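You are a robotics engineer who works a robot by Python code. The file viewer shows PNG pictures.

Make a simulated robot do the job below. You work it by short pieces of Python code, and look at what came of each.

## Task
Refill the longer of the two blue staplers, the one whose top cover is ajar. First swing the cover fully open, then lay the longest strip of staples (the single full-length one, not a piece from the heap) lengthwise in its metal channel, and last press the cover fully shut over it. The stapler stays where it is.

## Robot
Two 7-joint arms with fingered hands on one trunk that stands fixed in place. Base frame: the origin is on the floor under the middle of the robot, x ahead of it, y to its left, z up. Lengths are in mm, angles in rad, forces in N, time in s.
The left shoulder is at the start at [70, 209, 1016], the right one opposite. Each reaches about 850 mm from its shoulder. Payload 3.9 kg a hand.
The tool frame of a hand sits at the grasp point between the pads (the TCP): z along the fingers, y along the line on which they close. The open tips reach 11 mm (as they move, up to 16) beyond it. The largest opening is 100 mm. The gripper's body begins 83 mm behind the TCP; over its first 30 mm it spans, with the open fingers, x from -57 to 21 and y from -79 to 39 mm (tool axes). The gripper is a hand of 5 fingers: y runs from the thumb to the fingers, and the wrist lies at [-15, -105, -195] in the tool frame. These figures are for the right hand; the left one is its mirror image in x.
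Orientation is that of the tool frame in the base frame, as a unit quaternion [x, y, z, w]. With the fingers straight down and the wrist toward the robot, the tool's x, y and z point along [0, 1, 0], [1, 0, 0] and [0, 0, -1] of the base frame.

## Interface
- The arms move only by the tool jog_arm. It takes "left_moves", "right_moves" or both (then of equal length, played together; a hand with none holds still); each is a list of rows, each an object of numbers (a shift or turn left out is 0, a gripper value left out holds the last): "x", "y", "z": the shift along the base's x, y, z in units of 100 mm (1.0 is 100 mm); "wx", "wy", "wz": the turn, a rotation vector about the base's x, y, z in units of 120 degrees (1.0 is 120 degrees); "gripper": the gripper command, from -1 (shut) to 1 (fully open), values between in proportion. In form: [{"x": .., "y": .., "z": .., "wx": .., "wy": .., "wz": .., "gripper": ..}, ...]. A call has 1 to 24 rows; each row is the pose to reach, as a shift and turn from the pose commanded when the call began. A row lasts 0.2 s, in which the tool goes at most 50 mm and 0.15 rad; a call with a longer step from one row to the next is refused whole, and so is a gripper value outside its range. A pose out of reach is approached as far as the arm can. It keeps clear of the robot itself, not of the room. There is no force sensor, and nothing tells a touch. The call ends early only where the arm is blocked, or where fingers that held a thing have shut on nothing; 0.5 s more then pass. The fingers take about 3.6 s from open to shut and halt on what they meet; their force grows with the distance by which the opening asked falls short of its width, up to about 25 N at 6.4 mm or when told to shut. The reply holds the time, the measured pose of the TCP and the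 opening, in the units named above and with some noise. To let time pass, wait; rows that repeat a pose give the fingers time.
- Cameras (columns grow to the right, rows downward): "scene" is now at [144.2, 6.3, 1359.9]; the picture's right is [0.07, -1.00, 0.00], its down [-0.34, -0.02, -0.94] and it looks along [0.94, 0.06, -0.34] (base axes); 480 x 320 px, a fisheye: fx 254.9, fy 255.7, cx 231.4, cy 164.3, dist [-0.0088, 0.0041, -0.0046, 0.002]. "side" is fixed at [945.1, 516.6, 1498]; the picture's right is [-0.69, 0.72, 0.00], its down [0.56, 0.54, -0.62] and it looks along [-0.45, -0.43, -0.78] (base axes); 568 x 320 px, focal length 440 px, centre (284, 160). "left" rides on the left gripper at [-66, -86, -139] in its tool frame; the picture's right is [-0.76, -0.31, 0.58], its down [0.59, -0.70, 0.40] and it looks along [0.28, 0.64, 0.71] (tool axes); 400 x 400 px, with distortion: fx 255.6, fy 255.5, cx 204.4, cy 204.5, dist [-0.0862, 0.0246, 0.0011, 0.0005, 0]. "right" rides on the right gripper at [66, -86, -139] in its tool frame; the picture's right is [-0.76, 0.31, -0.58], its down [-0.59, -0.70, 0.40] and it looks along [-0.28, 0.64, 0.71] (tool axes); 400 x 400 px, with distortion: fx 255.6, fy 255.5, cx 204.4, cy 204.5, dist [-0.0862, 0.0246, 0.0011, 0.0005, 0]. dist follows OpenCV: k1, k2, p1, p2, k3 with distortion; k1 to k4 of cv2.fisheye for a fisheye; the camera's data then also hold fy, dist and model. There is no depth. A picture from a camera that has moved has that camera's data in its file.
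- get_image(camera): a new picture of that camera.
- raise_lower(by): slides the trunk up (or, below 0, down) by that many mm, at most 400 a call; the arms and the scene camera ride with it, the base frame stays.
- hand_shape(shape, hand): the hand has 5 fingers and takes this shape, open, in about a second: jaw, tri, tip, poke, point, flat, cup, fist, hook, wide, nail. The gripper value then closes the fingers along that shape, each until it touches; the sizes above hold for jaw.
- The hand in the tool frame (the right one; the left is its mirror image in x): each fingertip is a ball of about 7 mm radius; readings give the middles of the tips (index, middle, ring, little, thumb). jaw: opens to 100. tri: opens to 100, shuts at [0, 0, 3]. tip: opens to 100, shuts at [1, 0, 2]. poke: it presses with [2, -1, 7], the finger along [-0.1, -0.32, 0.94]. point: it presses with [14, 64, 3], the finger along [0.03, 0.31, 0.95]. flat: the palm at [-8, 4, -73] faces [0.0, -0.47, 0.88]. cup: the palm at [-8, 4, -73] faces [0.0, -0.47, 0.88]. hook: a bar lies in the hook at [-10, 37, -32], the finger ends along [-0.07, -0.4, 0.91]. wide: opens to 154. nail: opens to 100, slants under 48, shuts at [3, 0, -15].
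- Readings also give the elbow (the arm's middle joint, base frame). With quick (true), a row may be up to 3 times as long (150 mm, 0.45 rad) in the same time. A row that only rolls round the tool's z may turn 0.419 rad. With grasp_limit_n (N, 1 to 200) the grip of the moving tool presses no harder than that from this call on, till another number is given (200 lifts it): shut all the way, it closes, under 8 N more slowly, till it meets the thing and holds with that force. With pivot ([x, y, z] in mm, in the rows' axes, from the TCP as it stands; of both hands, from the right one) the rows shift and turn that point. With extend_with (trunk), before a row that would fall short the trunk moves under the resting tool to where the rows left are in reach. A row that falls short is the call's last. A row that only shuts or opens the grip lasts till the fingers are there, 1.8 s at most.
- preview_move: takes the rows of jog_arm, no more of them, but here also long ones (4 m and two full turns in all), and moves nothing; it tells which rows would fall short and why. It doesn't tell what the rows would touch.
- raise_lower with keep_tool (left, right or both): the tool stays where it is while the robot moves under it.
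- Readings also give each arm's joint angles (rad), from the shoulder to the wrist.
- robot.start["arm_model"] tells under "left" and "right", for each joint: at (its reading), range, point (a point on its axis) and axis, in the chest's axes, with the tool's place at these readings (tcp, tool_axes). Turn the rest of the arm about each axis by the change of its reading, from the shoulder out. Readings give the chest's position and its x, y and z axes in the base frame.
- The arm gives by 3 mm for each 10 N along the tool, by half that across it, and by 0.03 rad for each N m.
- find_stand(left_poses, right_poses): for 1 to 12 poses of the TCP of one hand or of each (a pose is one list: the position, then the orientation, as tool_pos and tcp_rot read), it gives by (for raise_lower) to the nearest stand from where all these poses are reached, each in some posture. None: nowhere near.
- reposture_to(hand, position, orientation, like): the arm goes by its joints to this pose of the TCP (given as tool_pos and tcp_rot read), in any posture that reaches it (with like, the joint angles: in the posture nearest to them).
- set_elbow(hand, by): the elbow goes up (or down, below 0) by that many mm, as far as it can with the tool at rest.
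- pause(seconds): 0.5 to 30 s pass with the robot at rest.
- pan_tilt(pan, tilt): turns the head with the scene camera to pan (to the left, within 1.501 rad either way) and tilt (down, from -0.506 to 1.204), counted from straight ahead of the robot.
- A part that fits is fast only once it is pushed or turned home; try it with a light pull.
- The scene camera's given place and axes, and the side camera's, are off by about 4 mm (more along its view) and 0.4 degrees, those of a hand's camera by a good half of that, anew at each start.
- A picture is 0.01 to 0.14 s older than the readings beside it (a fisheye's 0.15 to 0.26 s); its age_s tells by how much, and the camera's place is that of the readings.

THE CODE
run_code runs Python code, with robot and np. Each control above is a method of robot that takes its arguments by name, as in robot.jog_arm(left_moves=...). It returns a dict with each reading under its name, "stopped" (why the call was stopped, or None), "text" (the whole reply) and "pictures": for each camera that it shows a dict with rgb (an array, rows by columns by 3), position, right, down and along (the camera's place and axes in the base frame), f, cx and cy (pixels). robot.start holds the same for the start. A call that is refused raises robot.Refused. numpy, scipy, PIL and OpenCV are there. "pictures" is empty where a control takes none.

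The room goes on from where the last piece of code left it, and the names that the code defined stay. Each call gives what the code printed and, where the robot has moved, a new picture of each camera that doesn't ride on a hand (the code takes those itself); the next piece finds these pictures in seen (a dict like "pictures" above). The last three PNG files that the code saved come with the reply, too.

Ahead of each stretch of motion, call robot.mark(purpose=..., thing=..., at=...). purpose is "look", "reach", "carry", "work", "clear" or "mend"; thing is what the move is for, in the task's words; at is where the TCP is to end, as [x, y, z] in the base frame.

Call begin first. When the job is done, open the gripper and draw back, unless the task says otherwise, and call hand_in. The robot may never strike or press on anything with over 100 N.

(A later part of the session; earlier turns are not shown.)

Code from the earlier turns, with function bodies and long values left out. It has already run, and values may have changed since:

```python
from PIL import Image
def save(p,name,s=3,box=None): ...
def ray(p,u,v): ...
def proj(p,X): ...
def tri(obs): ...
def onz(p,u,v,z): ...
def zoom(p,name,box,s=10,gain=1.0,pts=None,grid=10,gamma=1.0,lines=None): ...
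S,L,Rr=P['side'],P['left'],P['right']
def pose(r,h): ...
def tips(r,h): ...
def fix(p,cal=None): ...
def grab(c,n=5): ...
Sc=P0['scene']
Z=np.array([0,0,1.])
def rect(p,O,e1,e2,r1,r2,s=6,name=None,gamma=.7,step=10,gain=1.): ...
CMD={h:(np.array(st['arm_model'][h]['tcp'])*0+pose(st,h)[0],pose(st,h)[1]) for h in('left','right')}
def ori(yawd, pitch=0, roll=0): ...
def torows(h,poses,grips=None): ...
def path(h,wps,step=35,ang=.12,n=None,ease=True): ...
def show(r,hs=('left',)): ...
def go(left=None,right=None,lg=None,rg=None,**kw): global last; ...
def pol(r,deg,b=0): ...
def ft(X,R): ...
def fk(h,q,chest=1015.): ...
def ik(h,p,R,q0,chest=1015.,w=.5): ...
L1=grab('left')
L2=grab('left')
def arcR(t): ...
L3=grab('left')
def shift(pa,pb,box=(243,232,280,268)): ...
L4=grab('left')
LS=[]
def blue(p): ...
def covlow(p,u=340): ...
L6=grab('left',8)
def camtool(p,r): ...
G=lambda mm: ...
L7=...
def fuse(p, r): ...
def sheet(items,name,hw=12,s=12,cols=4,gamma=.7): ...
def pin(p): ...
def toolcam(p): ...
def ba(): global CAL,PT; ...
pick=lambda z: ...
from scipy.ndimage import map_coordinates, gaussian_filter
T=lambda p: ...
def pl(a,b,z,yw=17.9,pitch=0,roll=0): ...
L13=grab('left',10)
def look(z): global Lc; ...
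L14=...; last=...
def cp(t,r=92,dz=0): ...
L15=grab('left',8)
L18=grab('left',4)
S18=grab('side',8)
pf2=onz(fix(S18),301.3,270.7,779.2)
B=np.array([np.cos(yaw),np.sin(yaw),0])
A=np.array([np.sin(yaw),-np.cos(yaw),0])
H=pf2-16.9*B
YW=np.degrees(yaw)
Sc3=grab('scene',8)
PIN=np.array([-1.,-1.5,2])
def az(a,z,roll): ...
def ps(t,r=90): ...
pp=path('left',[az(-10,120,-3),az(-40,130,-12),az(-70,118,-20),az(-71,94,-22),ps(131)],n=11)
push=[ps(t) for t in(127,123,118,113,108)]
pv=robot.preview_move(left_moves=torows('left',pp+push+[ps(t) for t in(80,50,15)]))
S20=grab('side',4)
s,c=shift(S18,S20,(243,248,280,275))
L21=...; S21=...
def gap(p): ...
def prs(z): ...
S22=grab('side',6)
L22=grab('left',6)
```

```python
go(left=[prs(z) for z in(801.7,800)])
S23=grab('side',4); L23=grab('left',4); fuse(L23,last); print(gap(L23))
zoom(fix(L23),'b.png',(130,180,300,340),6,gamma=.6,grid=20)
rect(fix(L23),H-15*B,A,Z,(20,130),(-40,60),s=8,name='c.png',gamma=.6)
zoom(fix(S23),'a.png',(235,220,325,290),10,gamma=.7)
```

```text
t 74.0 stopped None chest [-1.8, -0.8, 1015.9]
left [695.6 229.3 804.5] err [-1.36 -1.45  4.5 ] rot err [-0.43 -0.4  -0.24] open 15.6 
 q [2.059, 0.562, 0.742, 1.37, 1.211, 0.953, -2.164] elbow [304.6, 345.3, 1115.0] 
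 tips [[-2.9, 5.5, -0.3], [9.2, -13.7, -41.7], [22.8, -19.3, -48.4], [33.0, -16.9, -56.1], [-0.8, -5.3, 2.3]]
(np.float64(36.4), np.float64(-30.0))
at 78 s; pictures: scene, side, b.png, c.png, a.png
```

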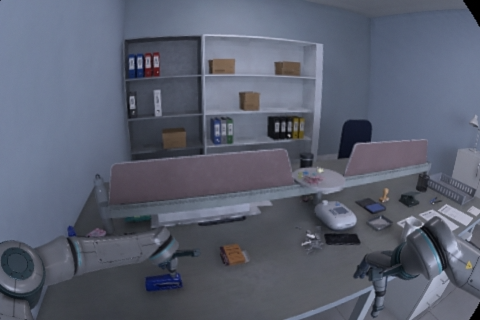

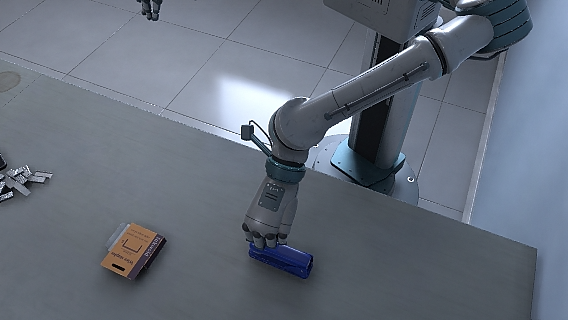

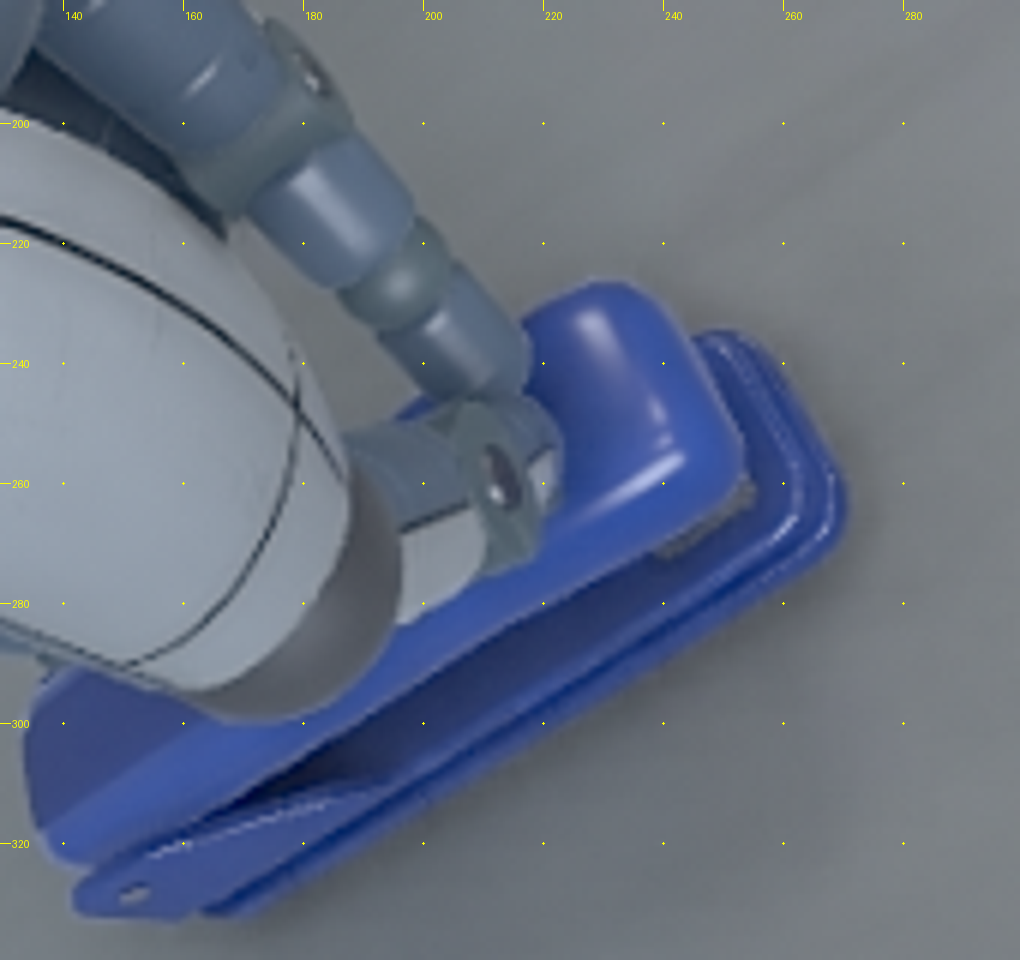

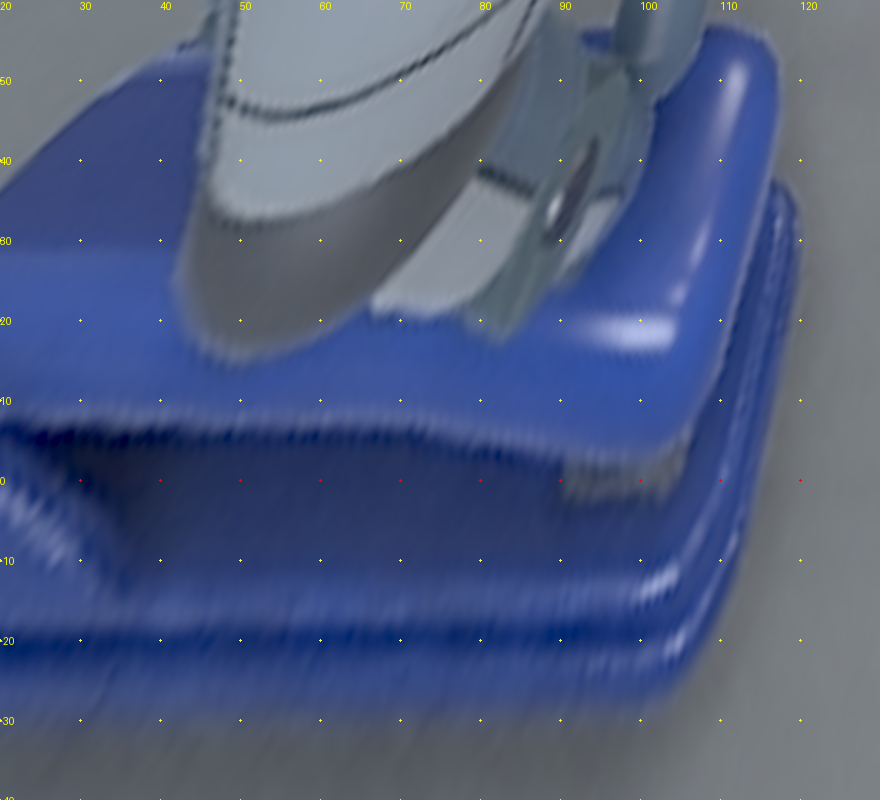

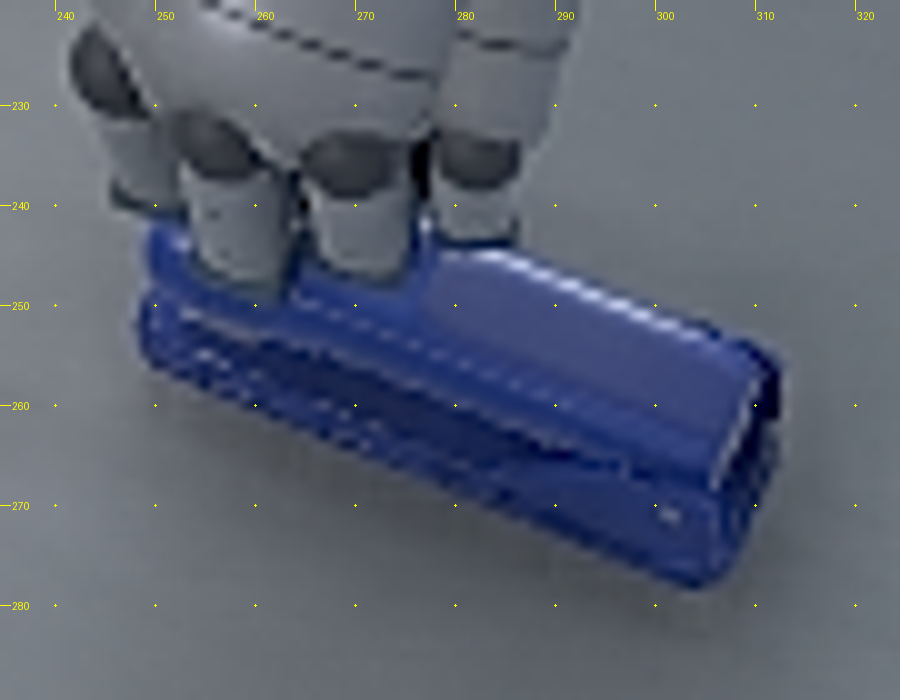

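```python
out=(np.array([575,270,890.]),ori(36,32))
robot.mark(purpose='clear',thing='top cover of the longer blue stapler',at=out[0].tolist())
go(left=[prs(z) for z in(805,812,822,832)],lg=[None,None,G(30),G(30)])
S24=grab('side',4); L24=grab('left',4); fuse(L24,last); print(gap(L24),shift(S23,S24,(274,250,316,272)))
rect(fix(L24),H-15*B,A,Z,(-20,130),(-40,60),s=7,name='c.png',gamma=.6)
zoom(fix(S24),'a.png',(235,220,325,290),10,gamma=.7)
```

```text
t 79.6 stopped None chest [0.5, 0.3, 1015.6]
left [698.2 228.7 831.9] err [ 1.24 -2.05 -0.1 ] rot err [-0.29 -0.21 -0.08] open 33.4 
 q [2.11, 0.564, 0.75, 1.368, 1.251, 1.0, -2.231] elbow [300.1, 347.0, 1130.1] 
 tips [[-0.5, 23.7, 3.9], [9.2, -12.4, -32.9], [23.6, -16.2, -41.0], [32.5, -16.1, -49.7], [1.2, -24.7, 3.2]]
(np.float64(35.1), np.float64(-21.4)) (array([ 0.03, -0.25], dtype=float32), 0.920612824806214)
at 80 s; pictures: scene, side, c.png, a.png
```

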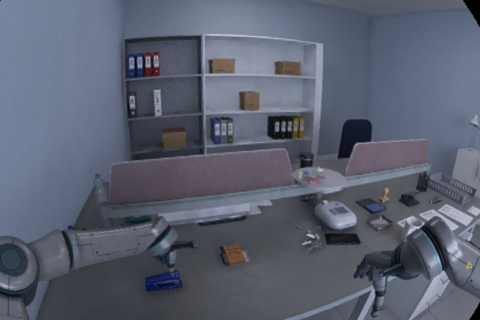

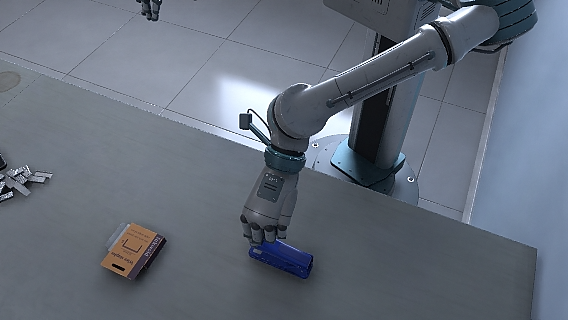

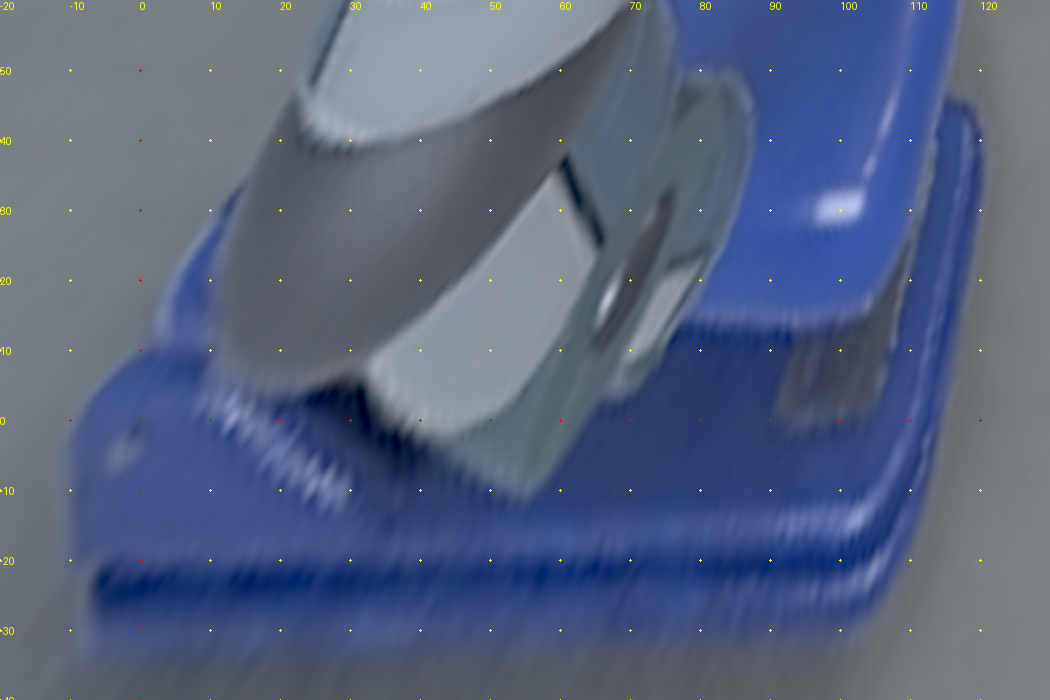

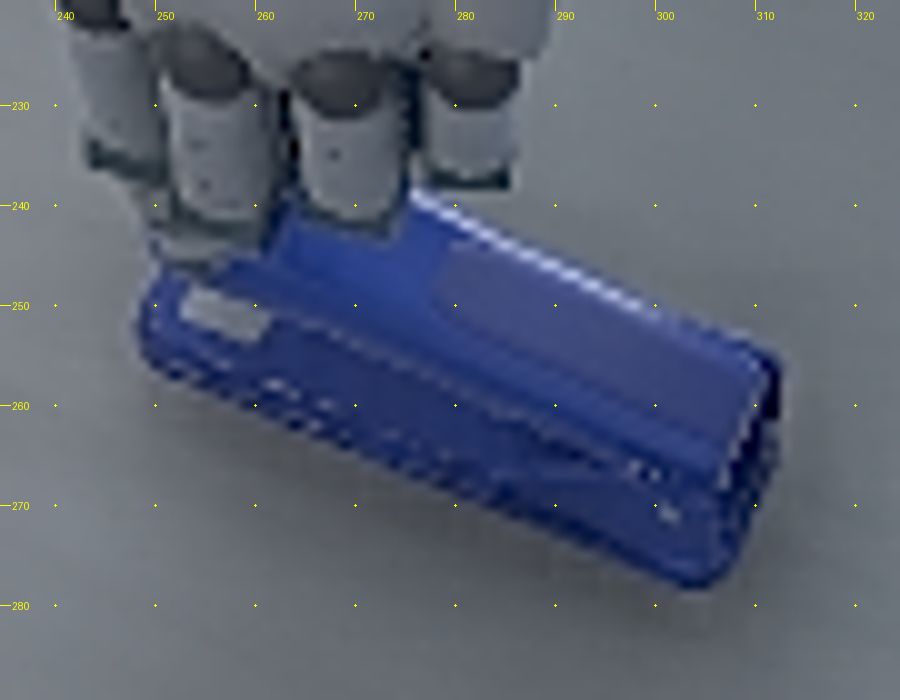

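```python
def cat(ims,name,cols=2):
    w=max(i.width for i in ims);h=max(i.height for i in ims); im=Image.new('RGB',(w*cols,h*((len(ims)-1)//cols+1)))
    for i,x in enumerate(ims): im.paste(x,((i%cols)*w,(i//cols)*h))
    im.save(name)
S24=grab('side',10); Sc4=grab('scene',12)
cat([zoom(p,'/tmp/x.jpg',(243,232,318,284),10,gamma=.55,grid=0) for p in(S21,S22,S23,S24)],'a.png')
cat([zoom(p,'/tmp/x.jpg',(135,260,195,298),12,gamma=.6,gain=1.3) for p in(Sc,Sc4)]+[zoom(L1,'/tmp/x.jpg',(195,208,245,246),12,gamma=.6)],'b.png')
zoom(L24,'c.png',(150,200,320,360),6,gamma=.55,grid=20)
```

```text
at 80 s; pictures: a.png, b.png, c.png
```

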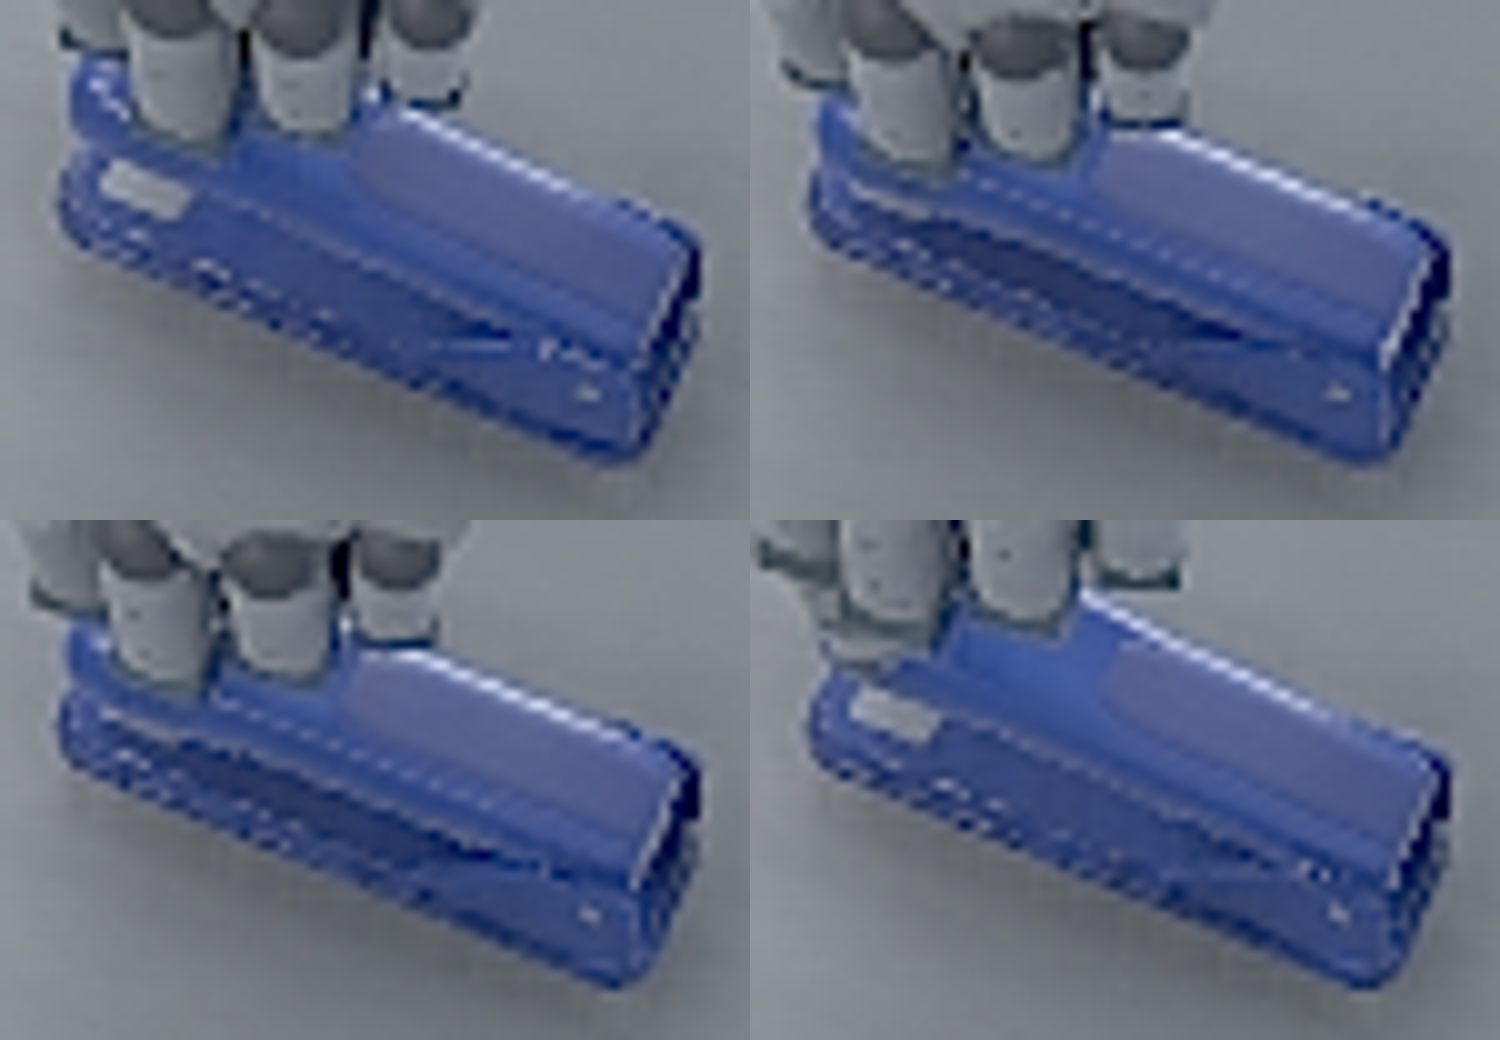

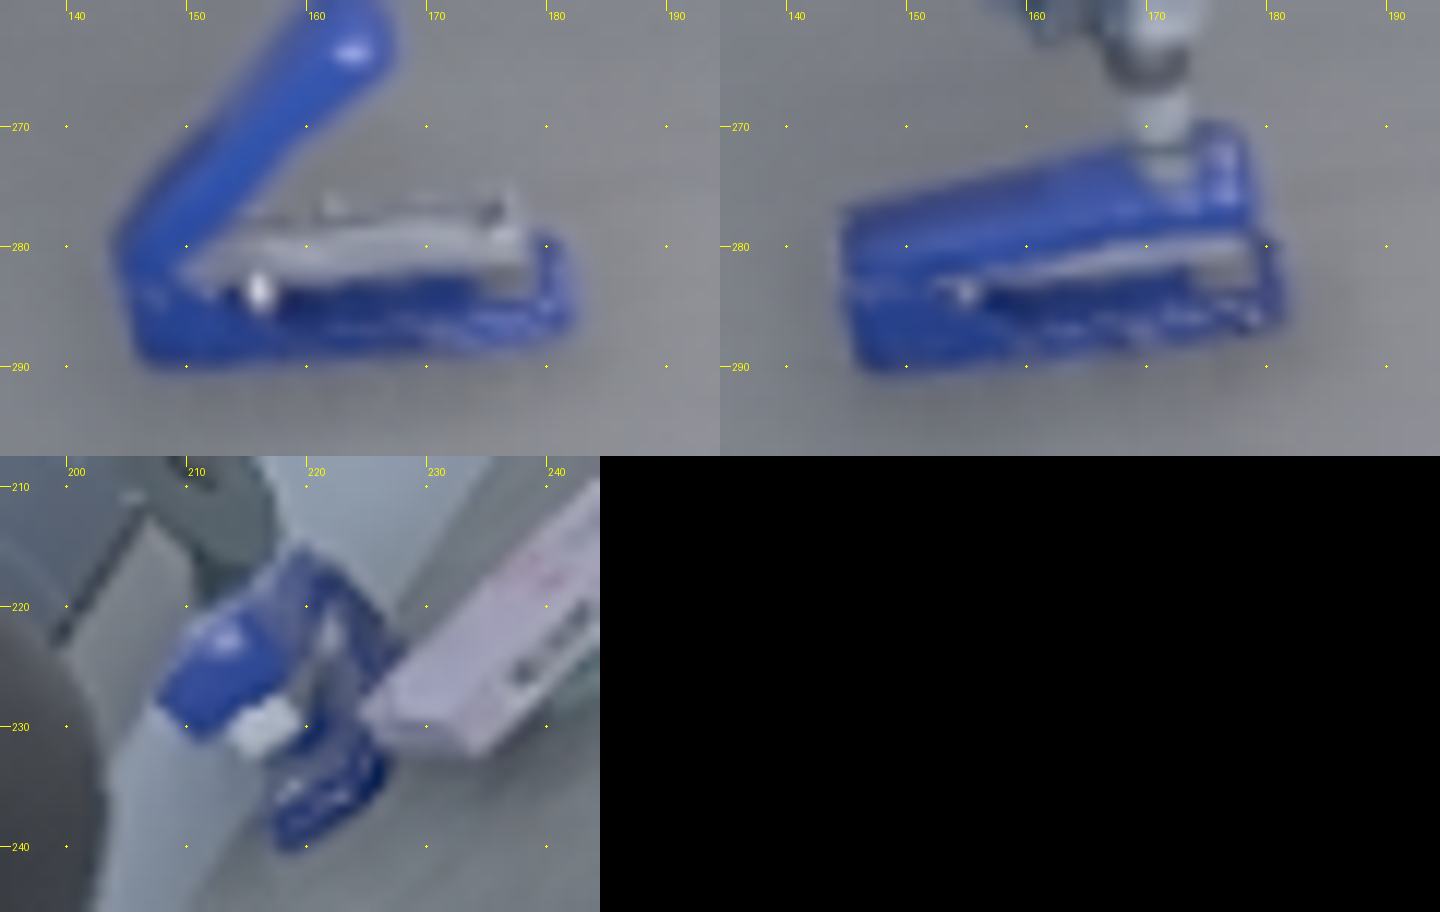

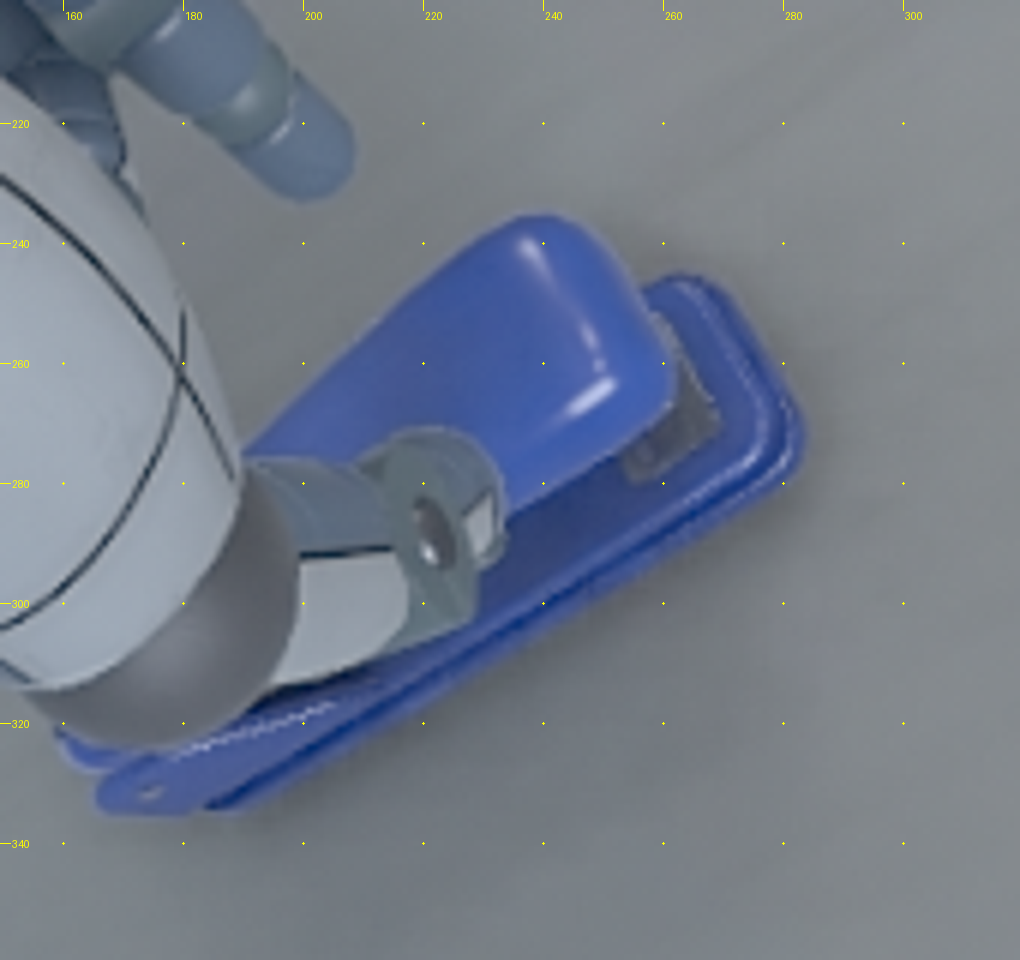

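```python
X2,e=tri([(fix(L1),216.5,230),(Sc,73,239.5)]); print(X2,e)
items=[]
for nm,p in [('L',L),('L1',L1),('L2',L2),('L3',L3),('L4',L4)]+[('LS%d'%i,x[1]) for i,x in enumerate(LS)]+[('L6',L6),('L7',L7),('L13',L13),('L14',L14),('L15',L15),('L18',L18),('L24',L24),('R',Rr),('Sc',Sc4)]:
    u,v=proj(fix(p),X2)[0]
    if 10<u<390 and 10<v<390: items.append((p,u,v)); print(nm,round(u),round(v),np.linalg.norm(X2-p['position']).round())
sheet(items,'a.png',hw=25,s=5,cols=6,gamma=.6)
```

```text
[808.31 693.87 783.32] [2.1, 2.1]
L 144 161 655.0
L1 216 231 740.0
L2 163 218 672.0
L3 165 218 615.0
L4 153 211 589.0
LS0 148 208 581.0
LS1 143 202 572.0
LS2 135 197 564.0
LS3 129 193 554.0
LS4 124 188 546.0
LS5 115 184 541.0
LS6 107 179 533.0
LS7 101 176 529.0
LS8 99 175 528.0
L6 43 248 592.0
L7 27 159 748.0
L13 13 249 576.0
L14 35 196 461.0
L15 12 183 448.0
L18 68 249 564.0
L24 25 258 610.0
Sc 73 239 1116.0
at 80 s; pictures: a.png
```

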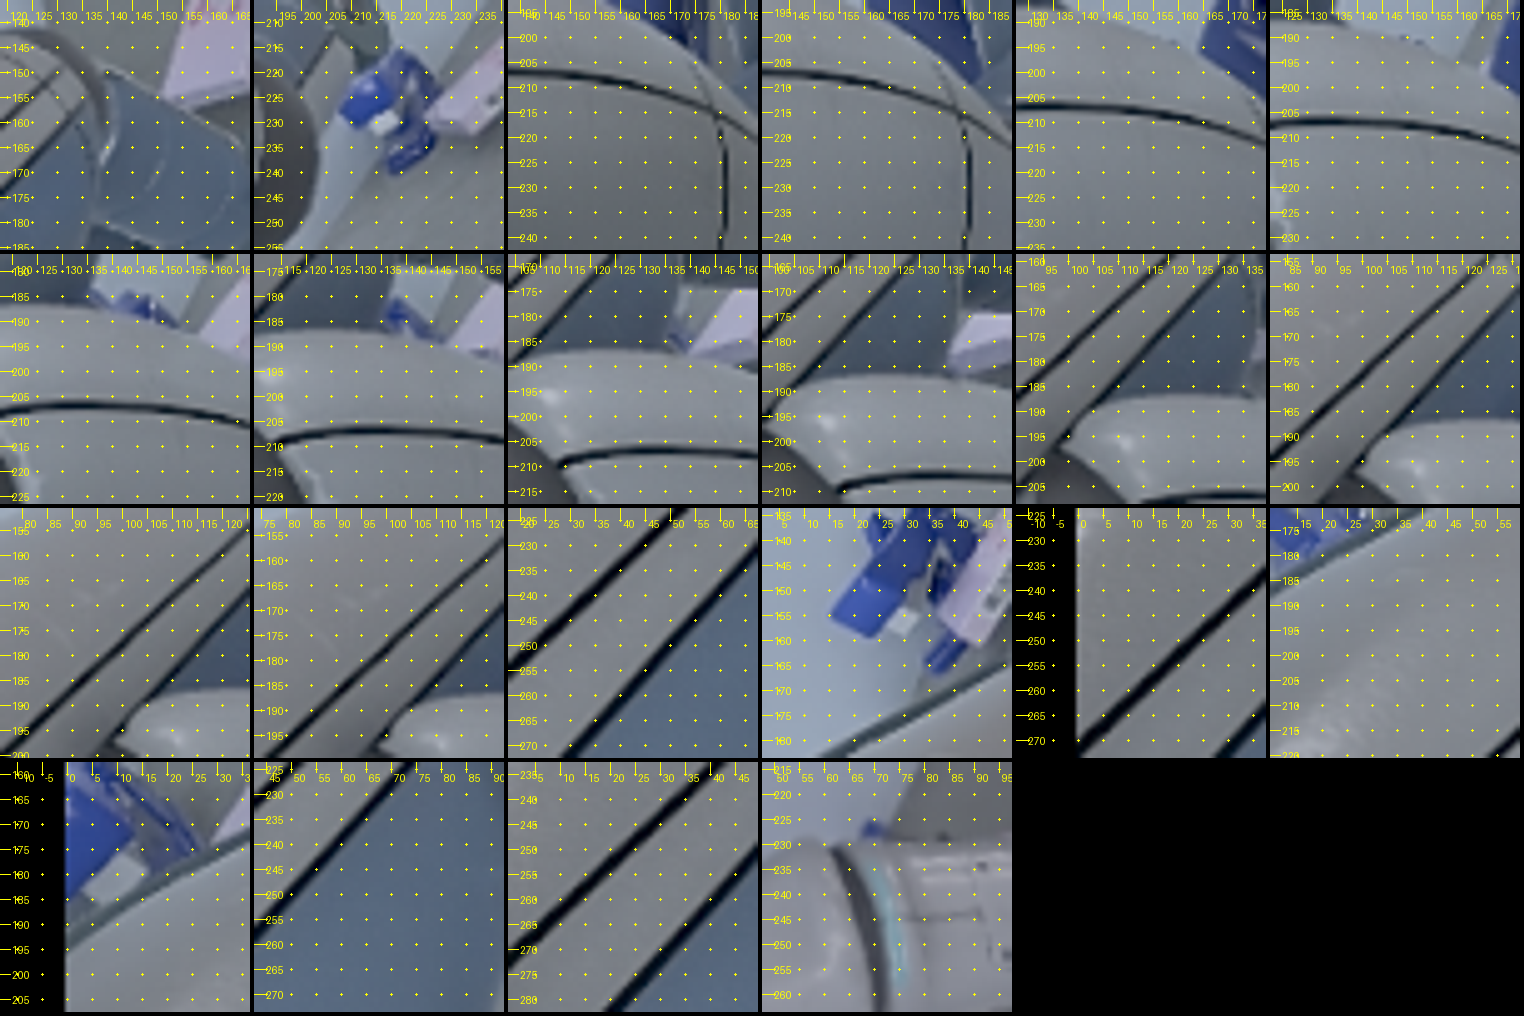

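```python
def prs(z,a=91): R=ori(YW); q=H+a*A-R@PIN; q[2]=z; return (q,R)
robot.mark(purpose='work',thing='top cover of the longer blue stapler: press it home',at=prs(800)[0].tolist())
go(left=[prs(z,a) for z,a in((831,86),(829.5,87),(828,88),(826,89),(824,90),(821,91),(818,91),(814.5,91),(811,91))],lg=-1)
Sc5=grab('scene',5); L25=grab('left',2); fuse(L25,last)
go(left=[prs(z) for z in(808,805,802)])
Sc6=grab('scene',5); L26=grab('left',2); fuse(L26,last)
cat([zoom(p,'/tmp/x.jpg',(138,262,190,296),14,gamma=.6,gain=1.4,grid=5) for p in(Sc3,Sc4,Sc5,Sc6)],'b.png')
cat([zoom(p,'/tmp/x.jpg',(170,200,290,310),6,gamma=.6,grid=20) for p in(L25,L26)],'c.png')
```

```text
t 81.9 stopped None chest [0.3, 0.2, 1015.7]
left [698.7 223.1 812.9] err [-0.23 -1.98  1.9 ] rot err [-0.29 -0.21 -0.08] open 13.9 
 q [2.07, 0.545, 0.747, 1.36, 1.229, 0.972, -2.182] elbow [306.9, 340.3, 1121.4] 
 tips [[-2.3, 9.7, 1.8], [8.8, -11.3, -32.0], [23.6, -16.2, -41.0], [32.5, -16.1, -49.7], [-0.8, -7.6, 3.0]]
t 86.3 stopped None chest [-1.5, 1.4, 1015.4]
left [699.3 223.3 804.8] err [ 0.37 -1.78  2.8 ] rot err [-0.13 -0.19 -0.08] open 14.8 
 q [2.056, 0.539, 0.744, 1.356, 1.216, 0.962, -2.164] elbow [309.1, 342.7, 1115.0] 
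 tips [[-0.8, 15.9, 2.9], [8.1, -13.0, -39.8], [22.8, -17.8, -48.1], [32.4, -17.7, -55.6], [-1.2, -5.9, 1.7]]
at 90 s; pictures: scene, side, b.png, c.png
```

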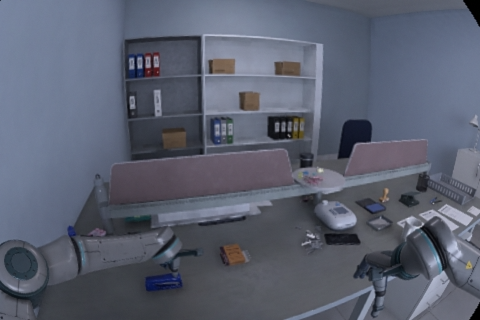

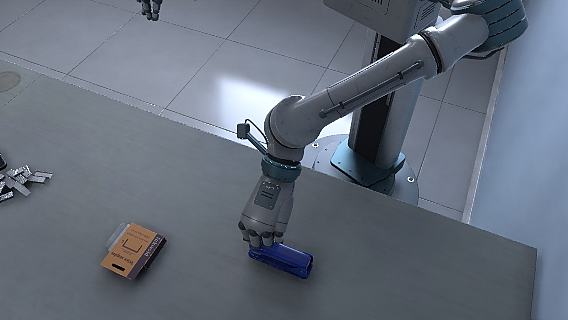

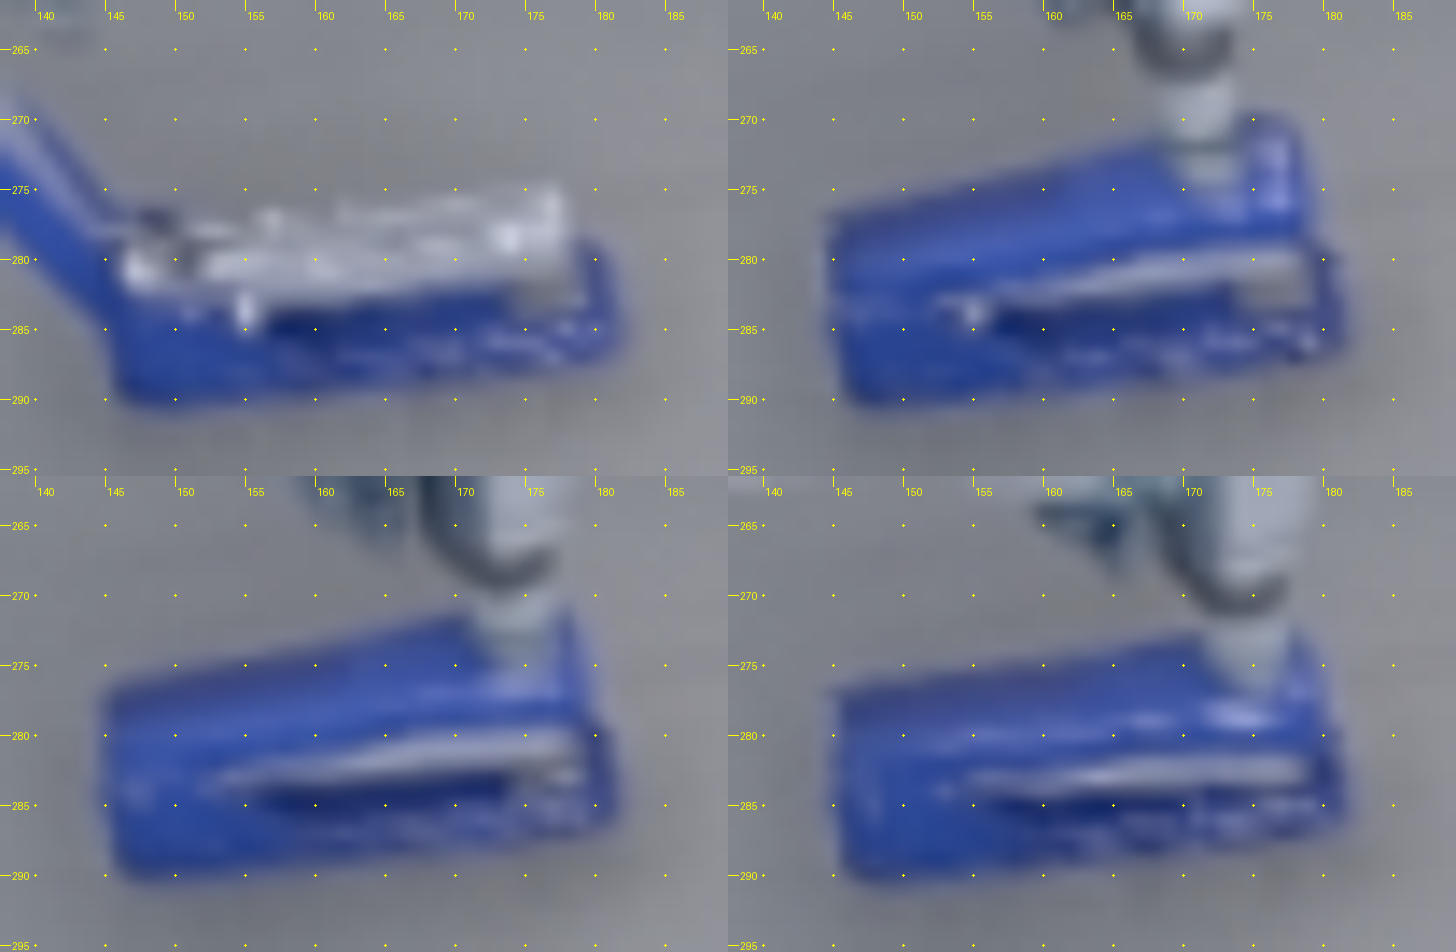

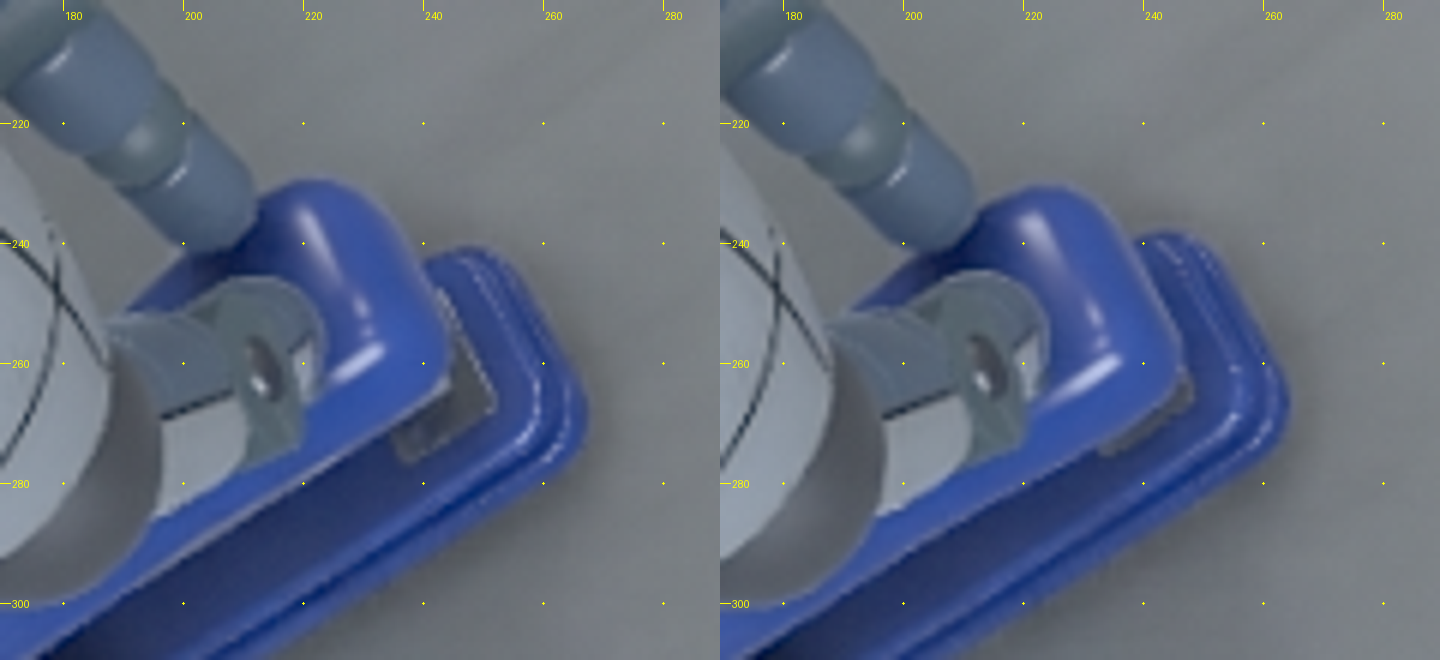

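```python
go(left=[prs(z) for z in(799.5,797)])
Sc7=grab('scene',3); L27=grab('left',2); fuse(L27,last)
cat([zoom(p,'/tmp/x.jpg',(138,262,190,296),14,gamma=.6,gain=1.4,grid=5) for p in(Sc6,Sc7)],'b.png')
cat([zoom(p,'/tmp/x.jpg',(170,200,290,310),6,gamma=.6,grid=20) for p in(L26,L27)],'c.png')
cat([rect(fix(p),H-15*B,A,Z,(50,125),(-35,35),s=8,gamma=.6,step=5) for p in(L26,L27)],'a.png')
```

```text
t 92.3 stopped None chest [-2.4, -1.0, 1016.8]
left [698.9 223.5 804.3] err [-0.03 -1.58  7.3 ] rot err [-0.11 -0.35 -0.08] open 15.2 
 q [2.051, 0.539, 0.742, 1.356, 1.213, 0.956, -2.157] elbow [307.6, 340.5, 1117.8] 
 tips [[-0.8, 15.9, 2.9], [8.1, -13.0, -39.8], [22.8, -17.8, -48.1], [32.4, -17.7, -55.6], [-1.7, -4.6, 1.9]]
at 95 s; pictures: scene, side, b.png, c.png, a.png
```

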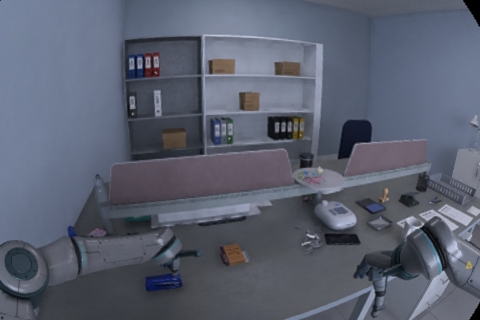

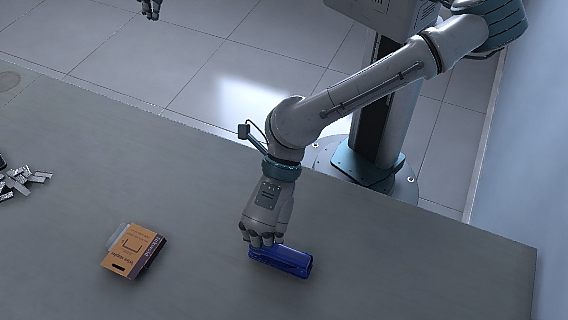

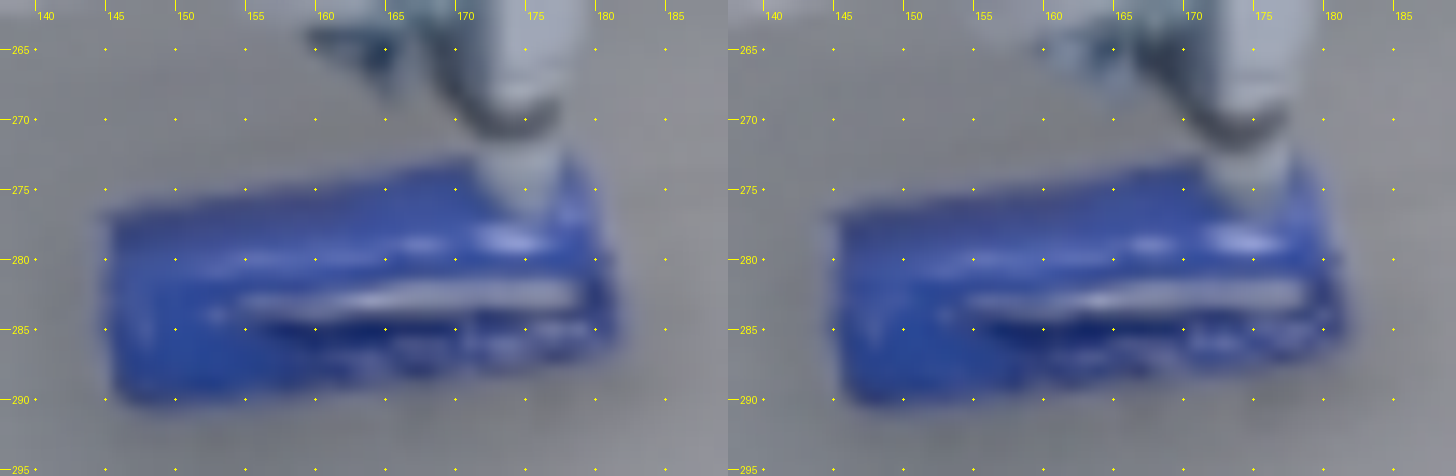

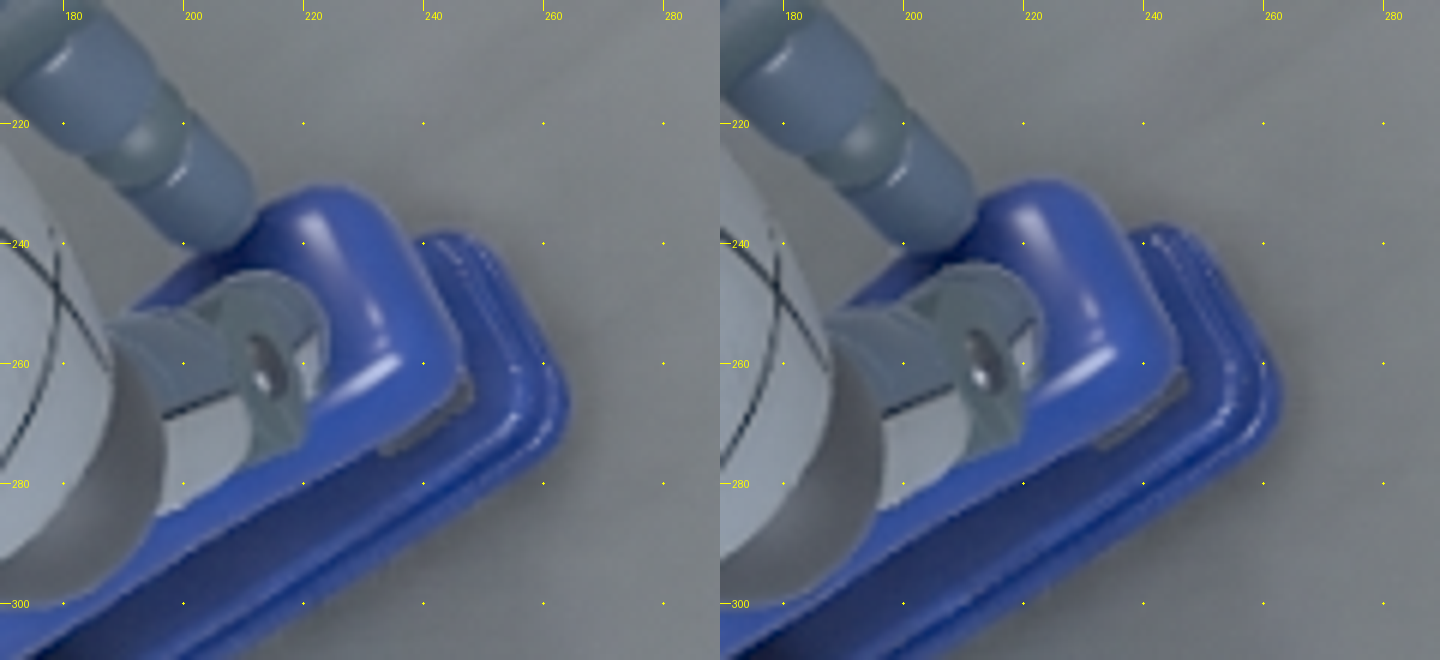

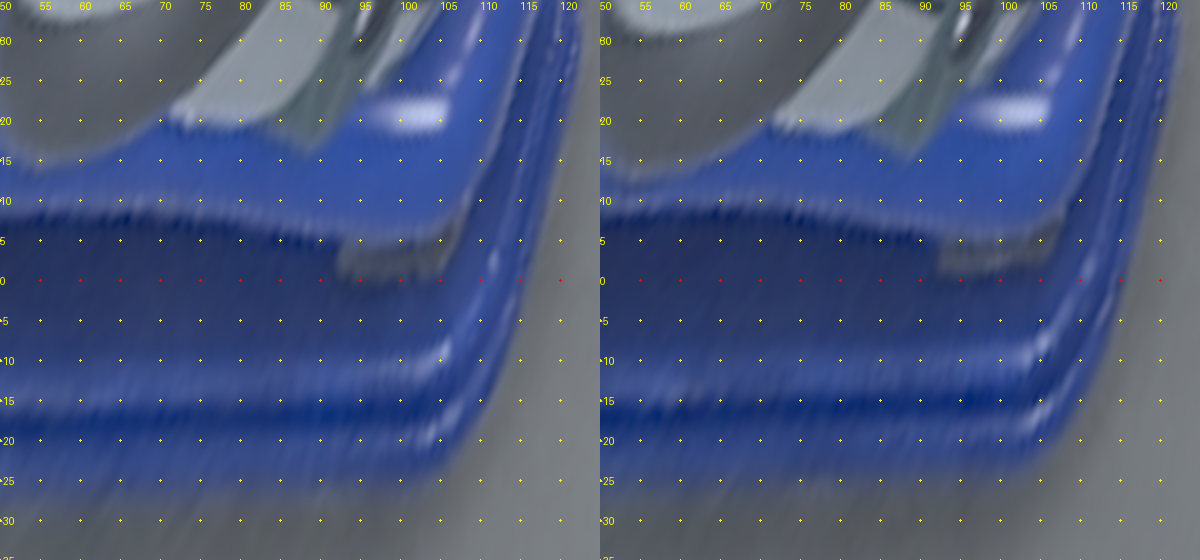

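```python
out=(np.array([565,275,885.]),ori(32,32))
robot.mark(purpose='clear',thing='longer blue stapler',at=out[0].tolist())
pp=[prs(z) for z in(801,805,809,813,818,826)]
keep=CMD['left']; CMD['left']=pp[-1]
pp2=path('left',[(prs(858)[0]-20*B,ori(21,5)),out],n=9); CMD['left']=keep
pv=robot.preview_move(left_moves=torows('left',pp+pp2));print(pv['text'])
if pv['text'].startswith('every'):
    go(left=pp+pp2,lg=[None]*6+[1]*9)
    L28=grab('left',6); fuse(L28,last); S28=grab('side',6); Sc8=grab('scene',6)
    save(L28,'l.png',2)
    rect(fix(L28),H-12*B,A,Z,(-20,130),(-40,60),s=8,name='c.png',gamma=.6)
    cat([zoom(p,'/tmp/x.jpg',(138,262,190,296),14,gamma=.6,gain=1.4,grid=5) for p in(Sc4,Sc8)]+[zoom(p,'/tmp/x.jpg',(240,215,320,285),7,gamma=.6) for p in(S,S28)],'b.png')
```

```text
every row is in reach
left fingertips at the last pose, as now bent (base frame): [[579.0, 282.0, 890.0], [534.0, 264.0, 911.0], [519.0, 273.0, 915.0], [511.0, 279.0, 923.0], [563.0, 272.0, 880.0]]
t 99.1 stopped None chest [-0.4, 0.4, 1015.9]
left [564.6 276.2 883.9] err [-0.4  1.2 -1.1] rot err [-0.05 -0.11 -0.17] open 99.8 
 q [2.628, 0.641, 0.333, 2.251, 0.279, 1.473, -1.319] elbow [210.0, 372.5, 1210.8] 
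 tips [[-0.7, 54.9, -0.5], [7.4, -11.5, -32.0], [24.4, -17.7, -40.3], [32.8, -16.5, -48.4], [0.0, -58.6, 3.1]]
at 99 s; pictures: scene, side, l.png, c.png, b.png
```

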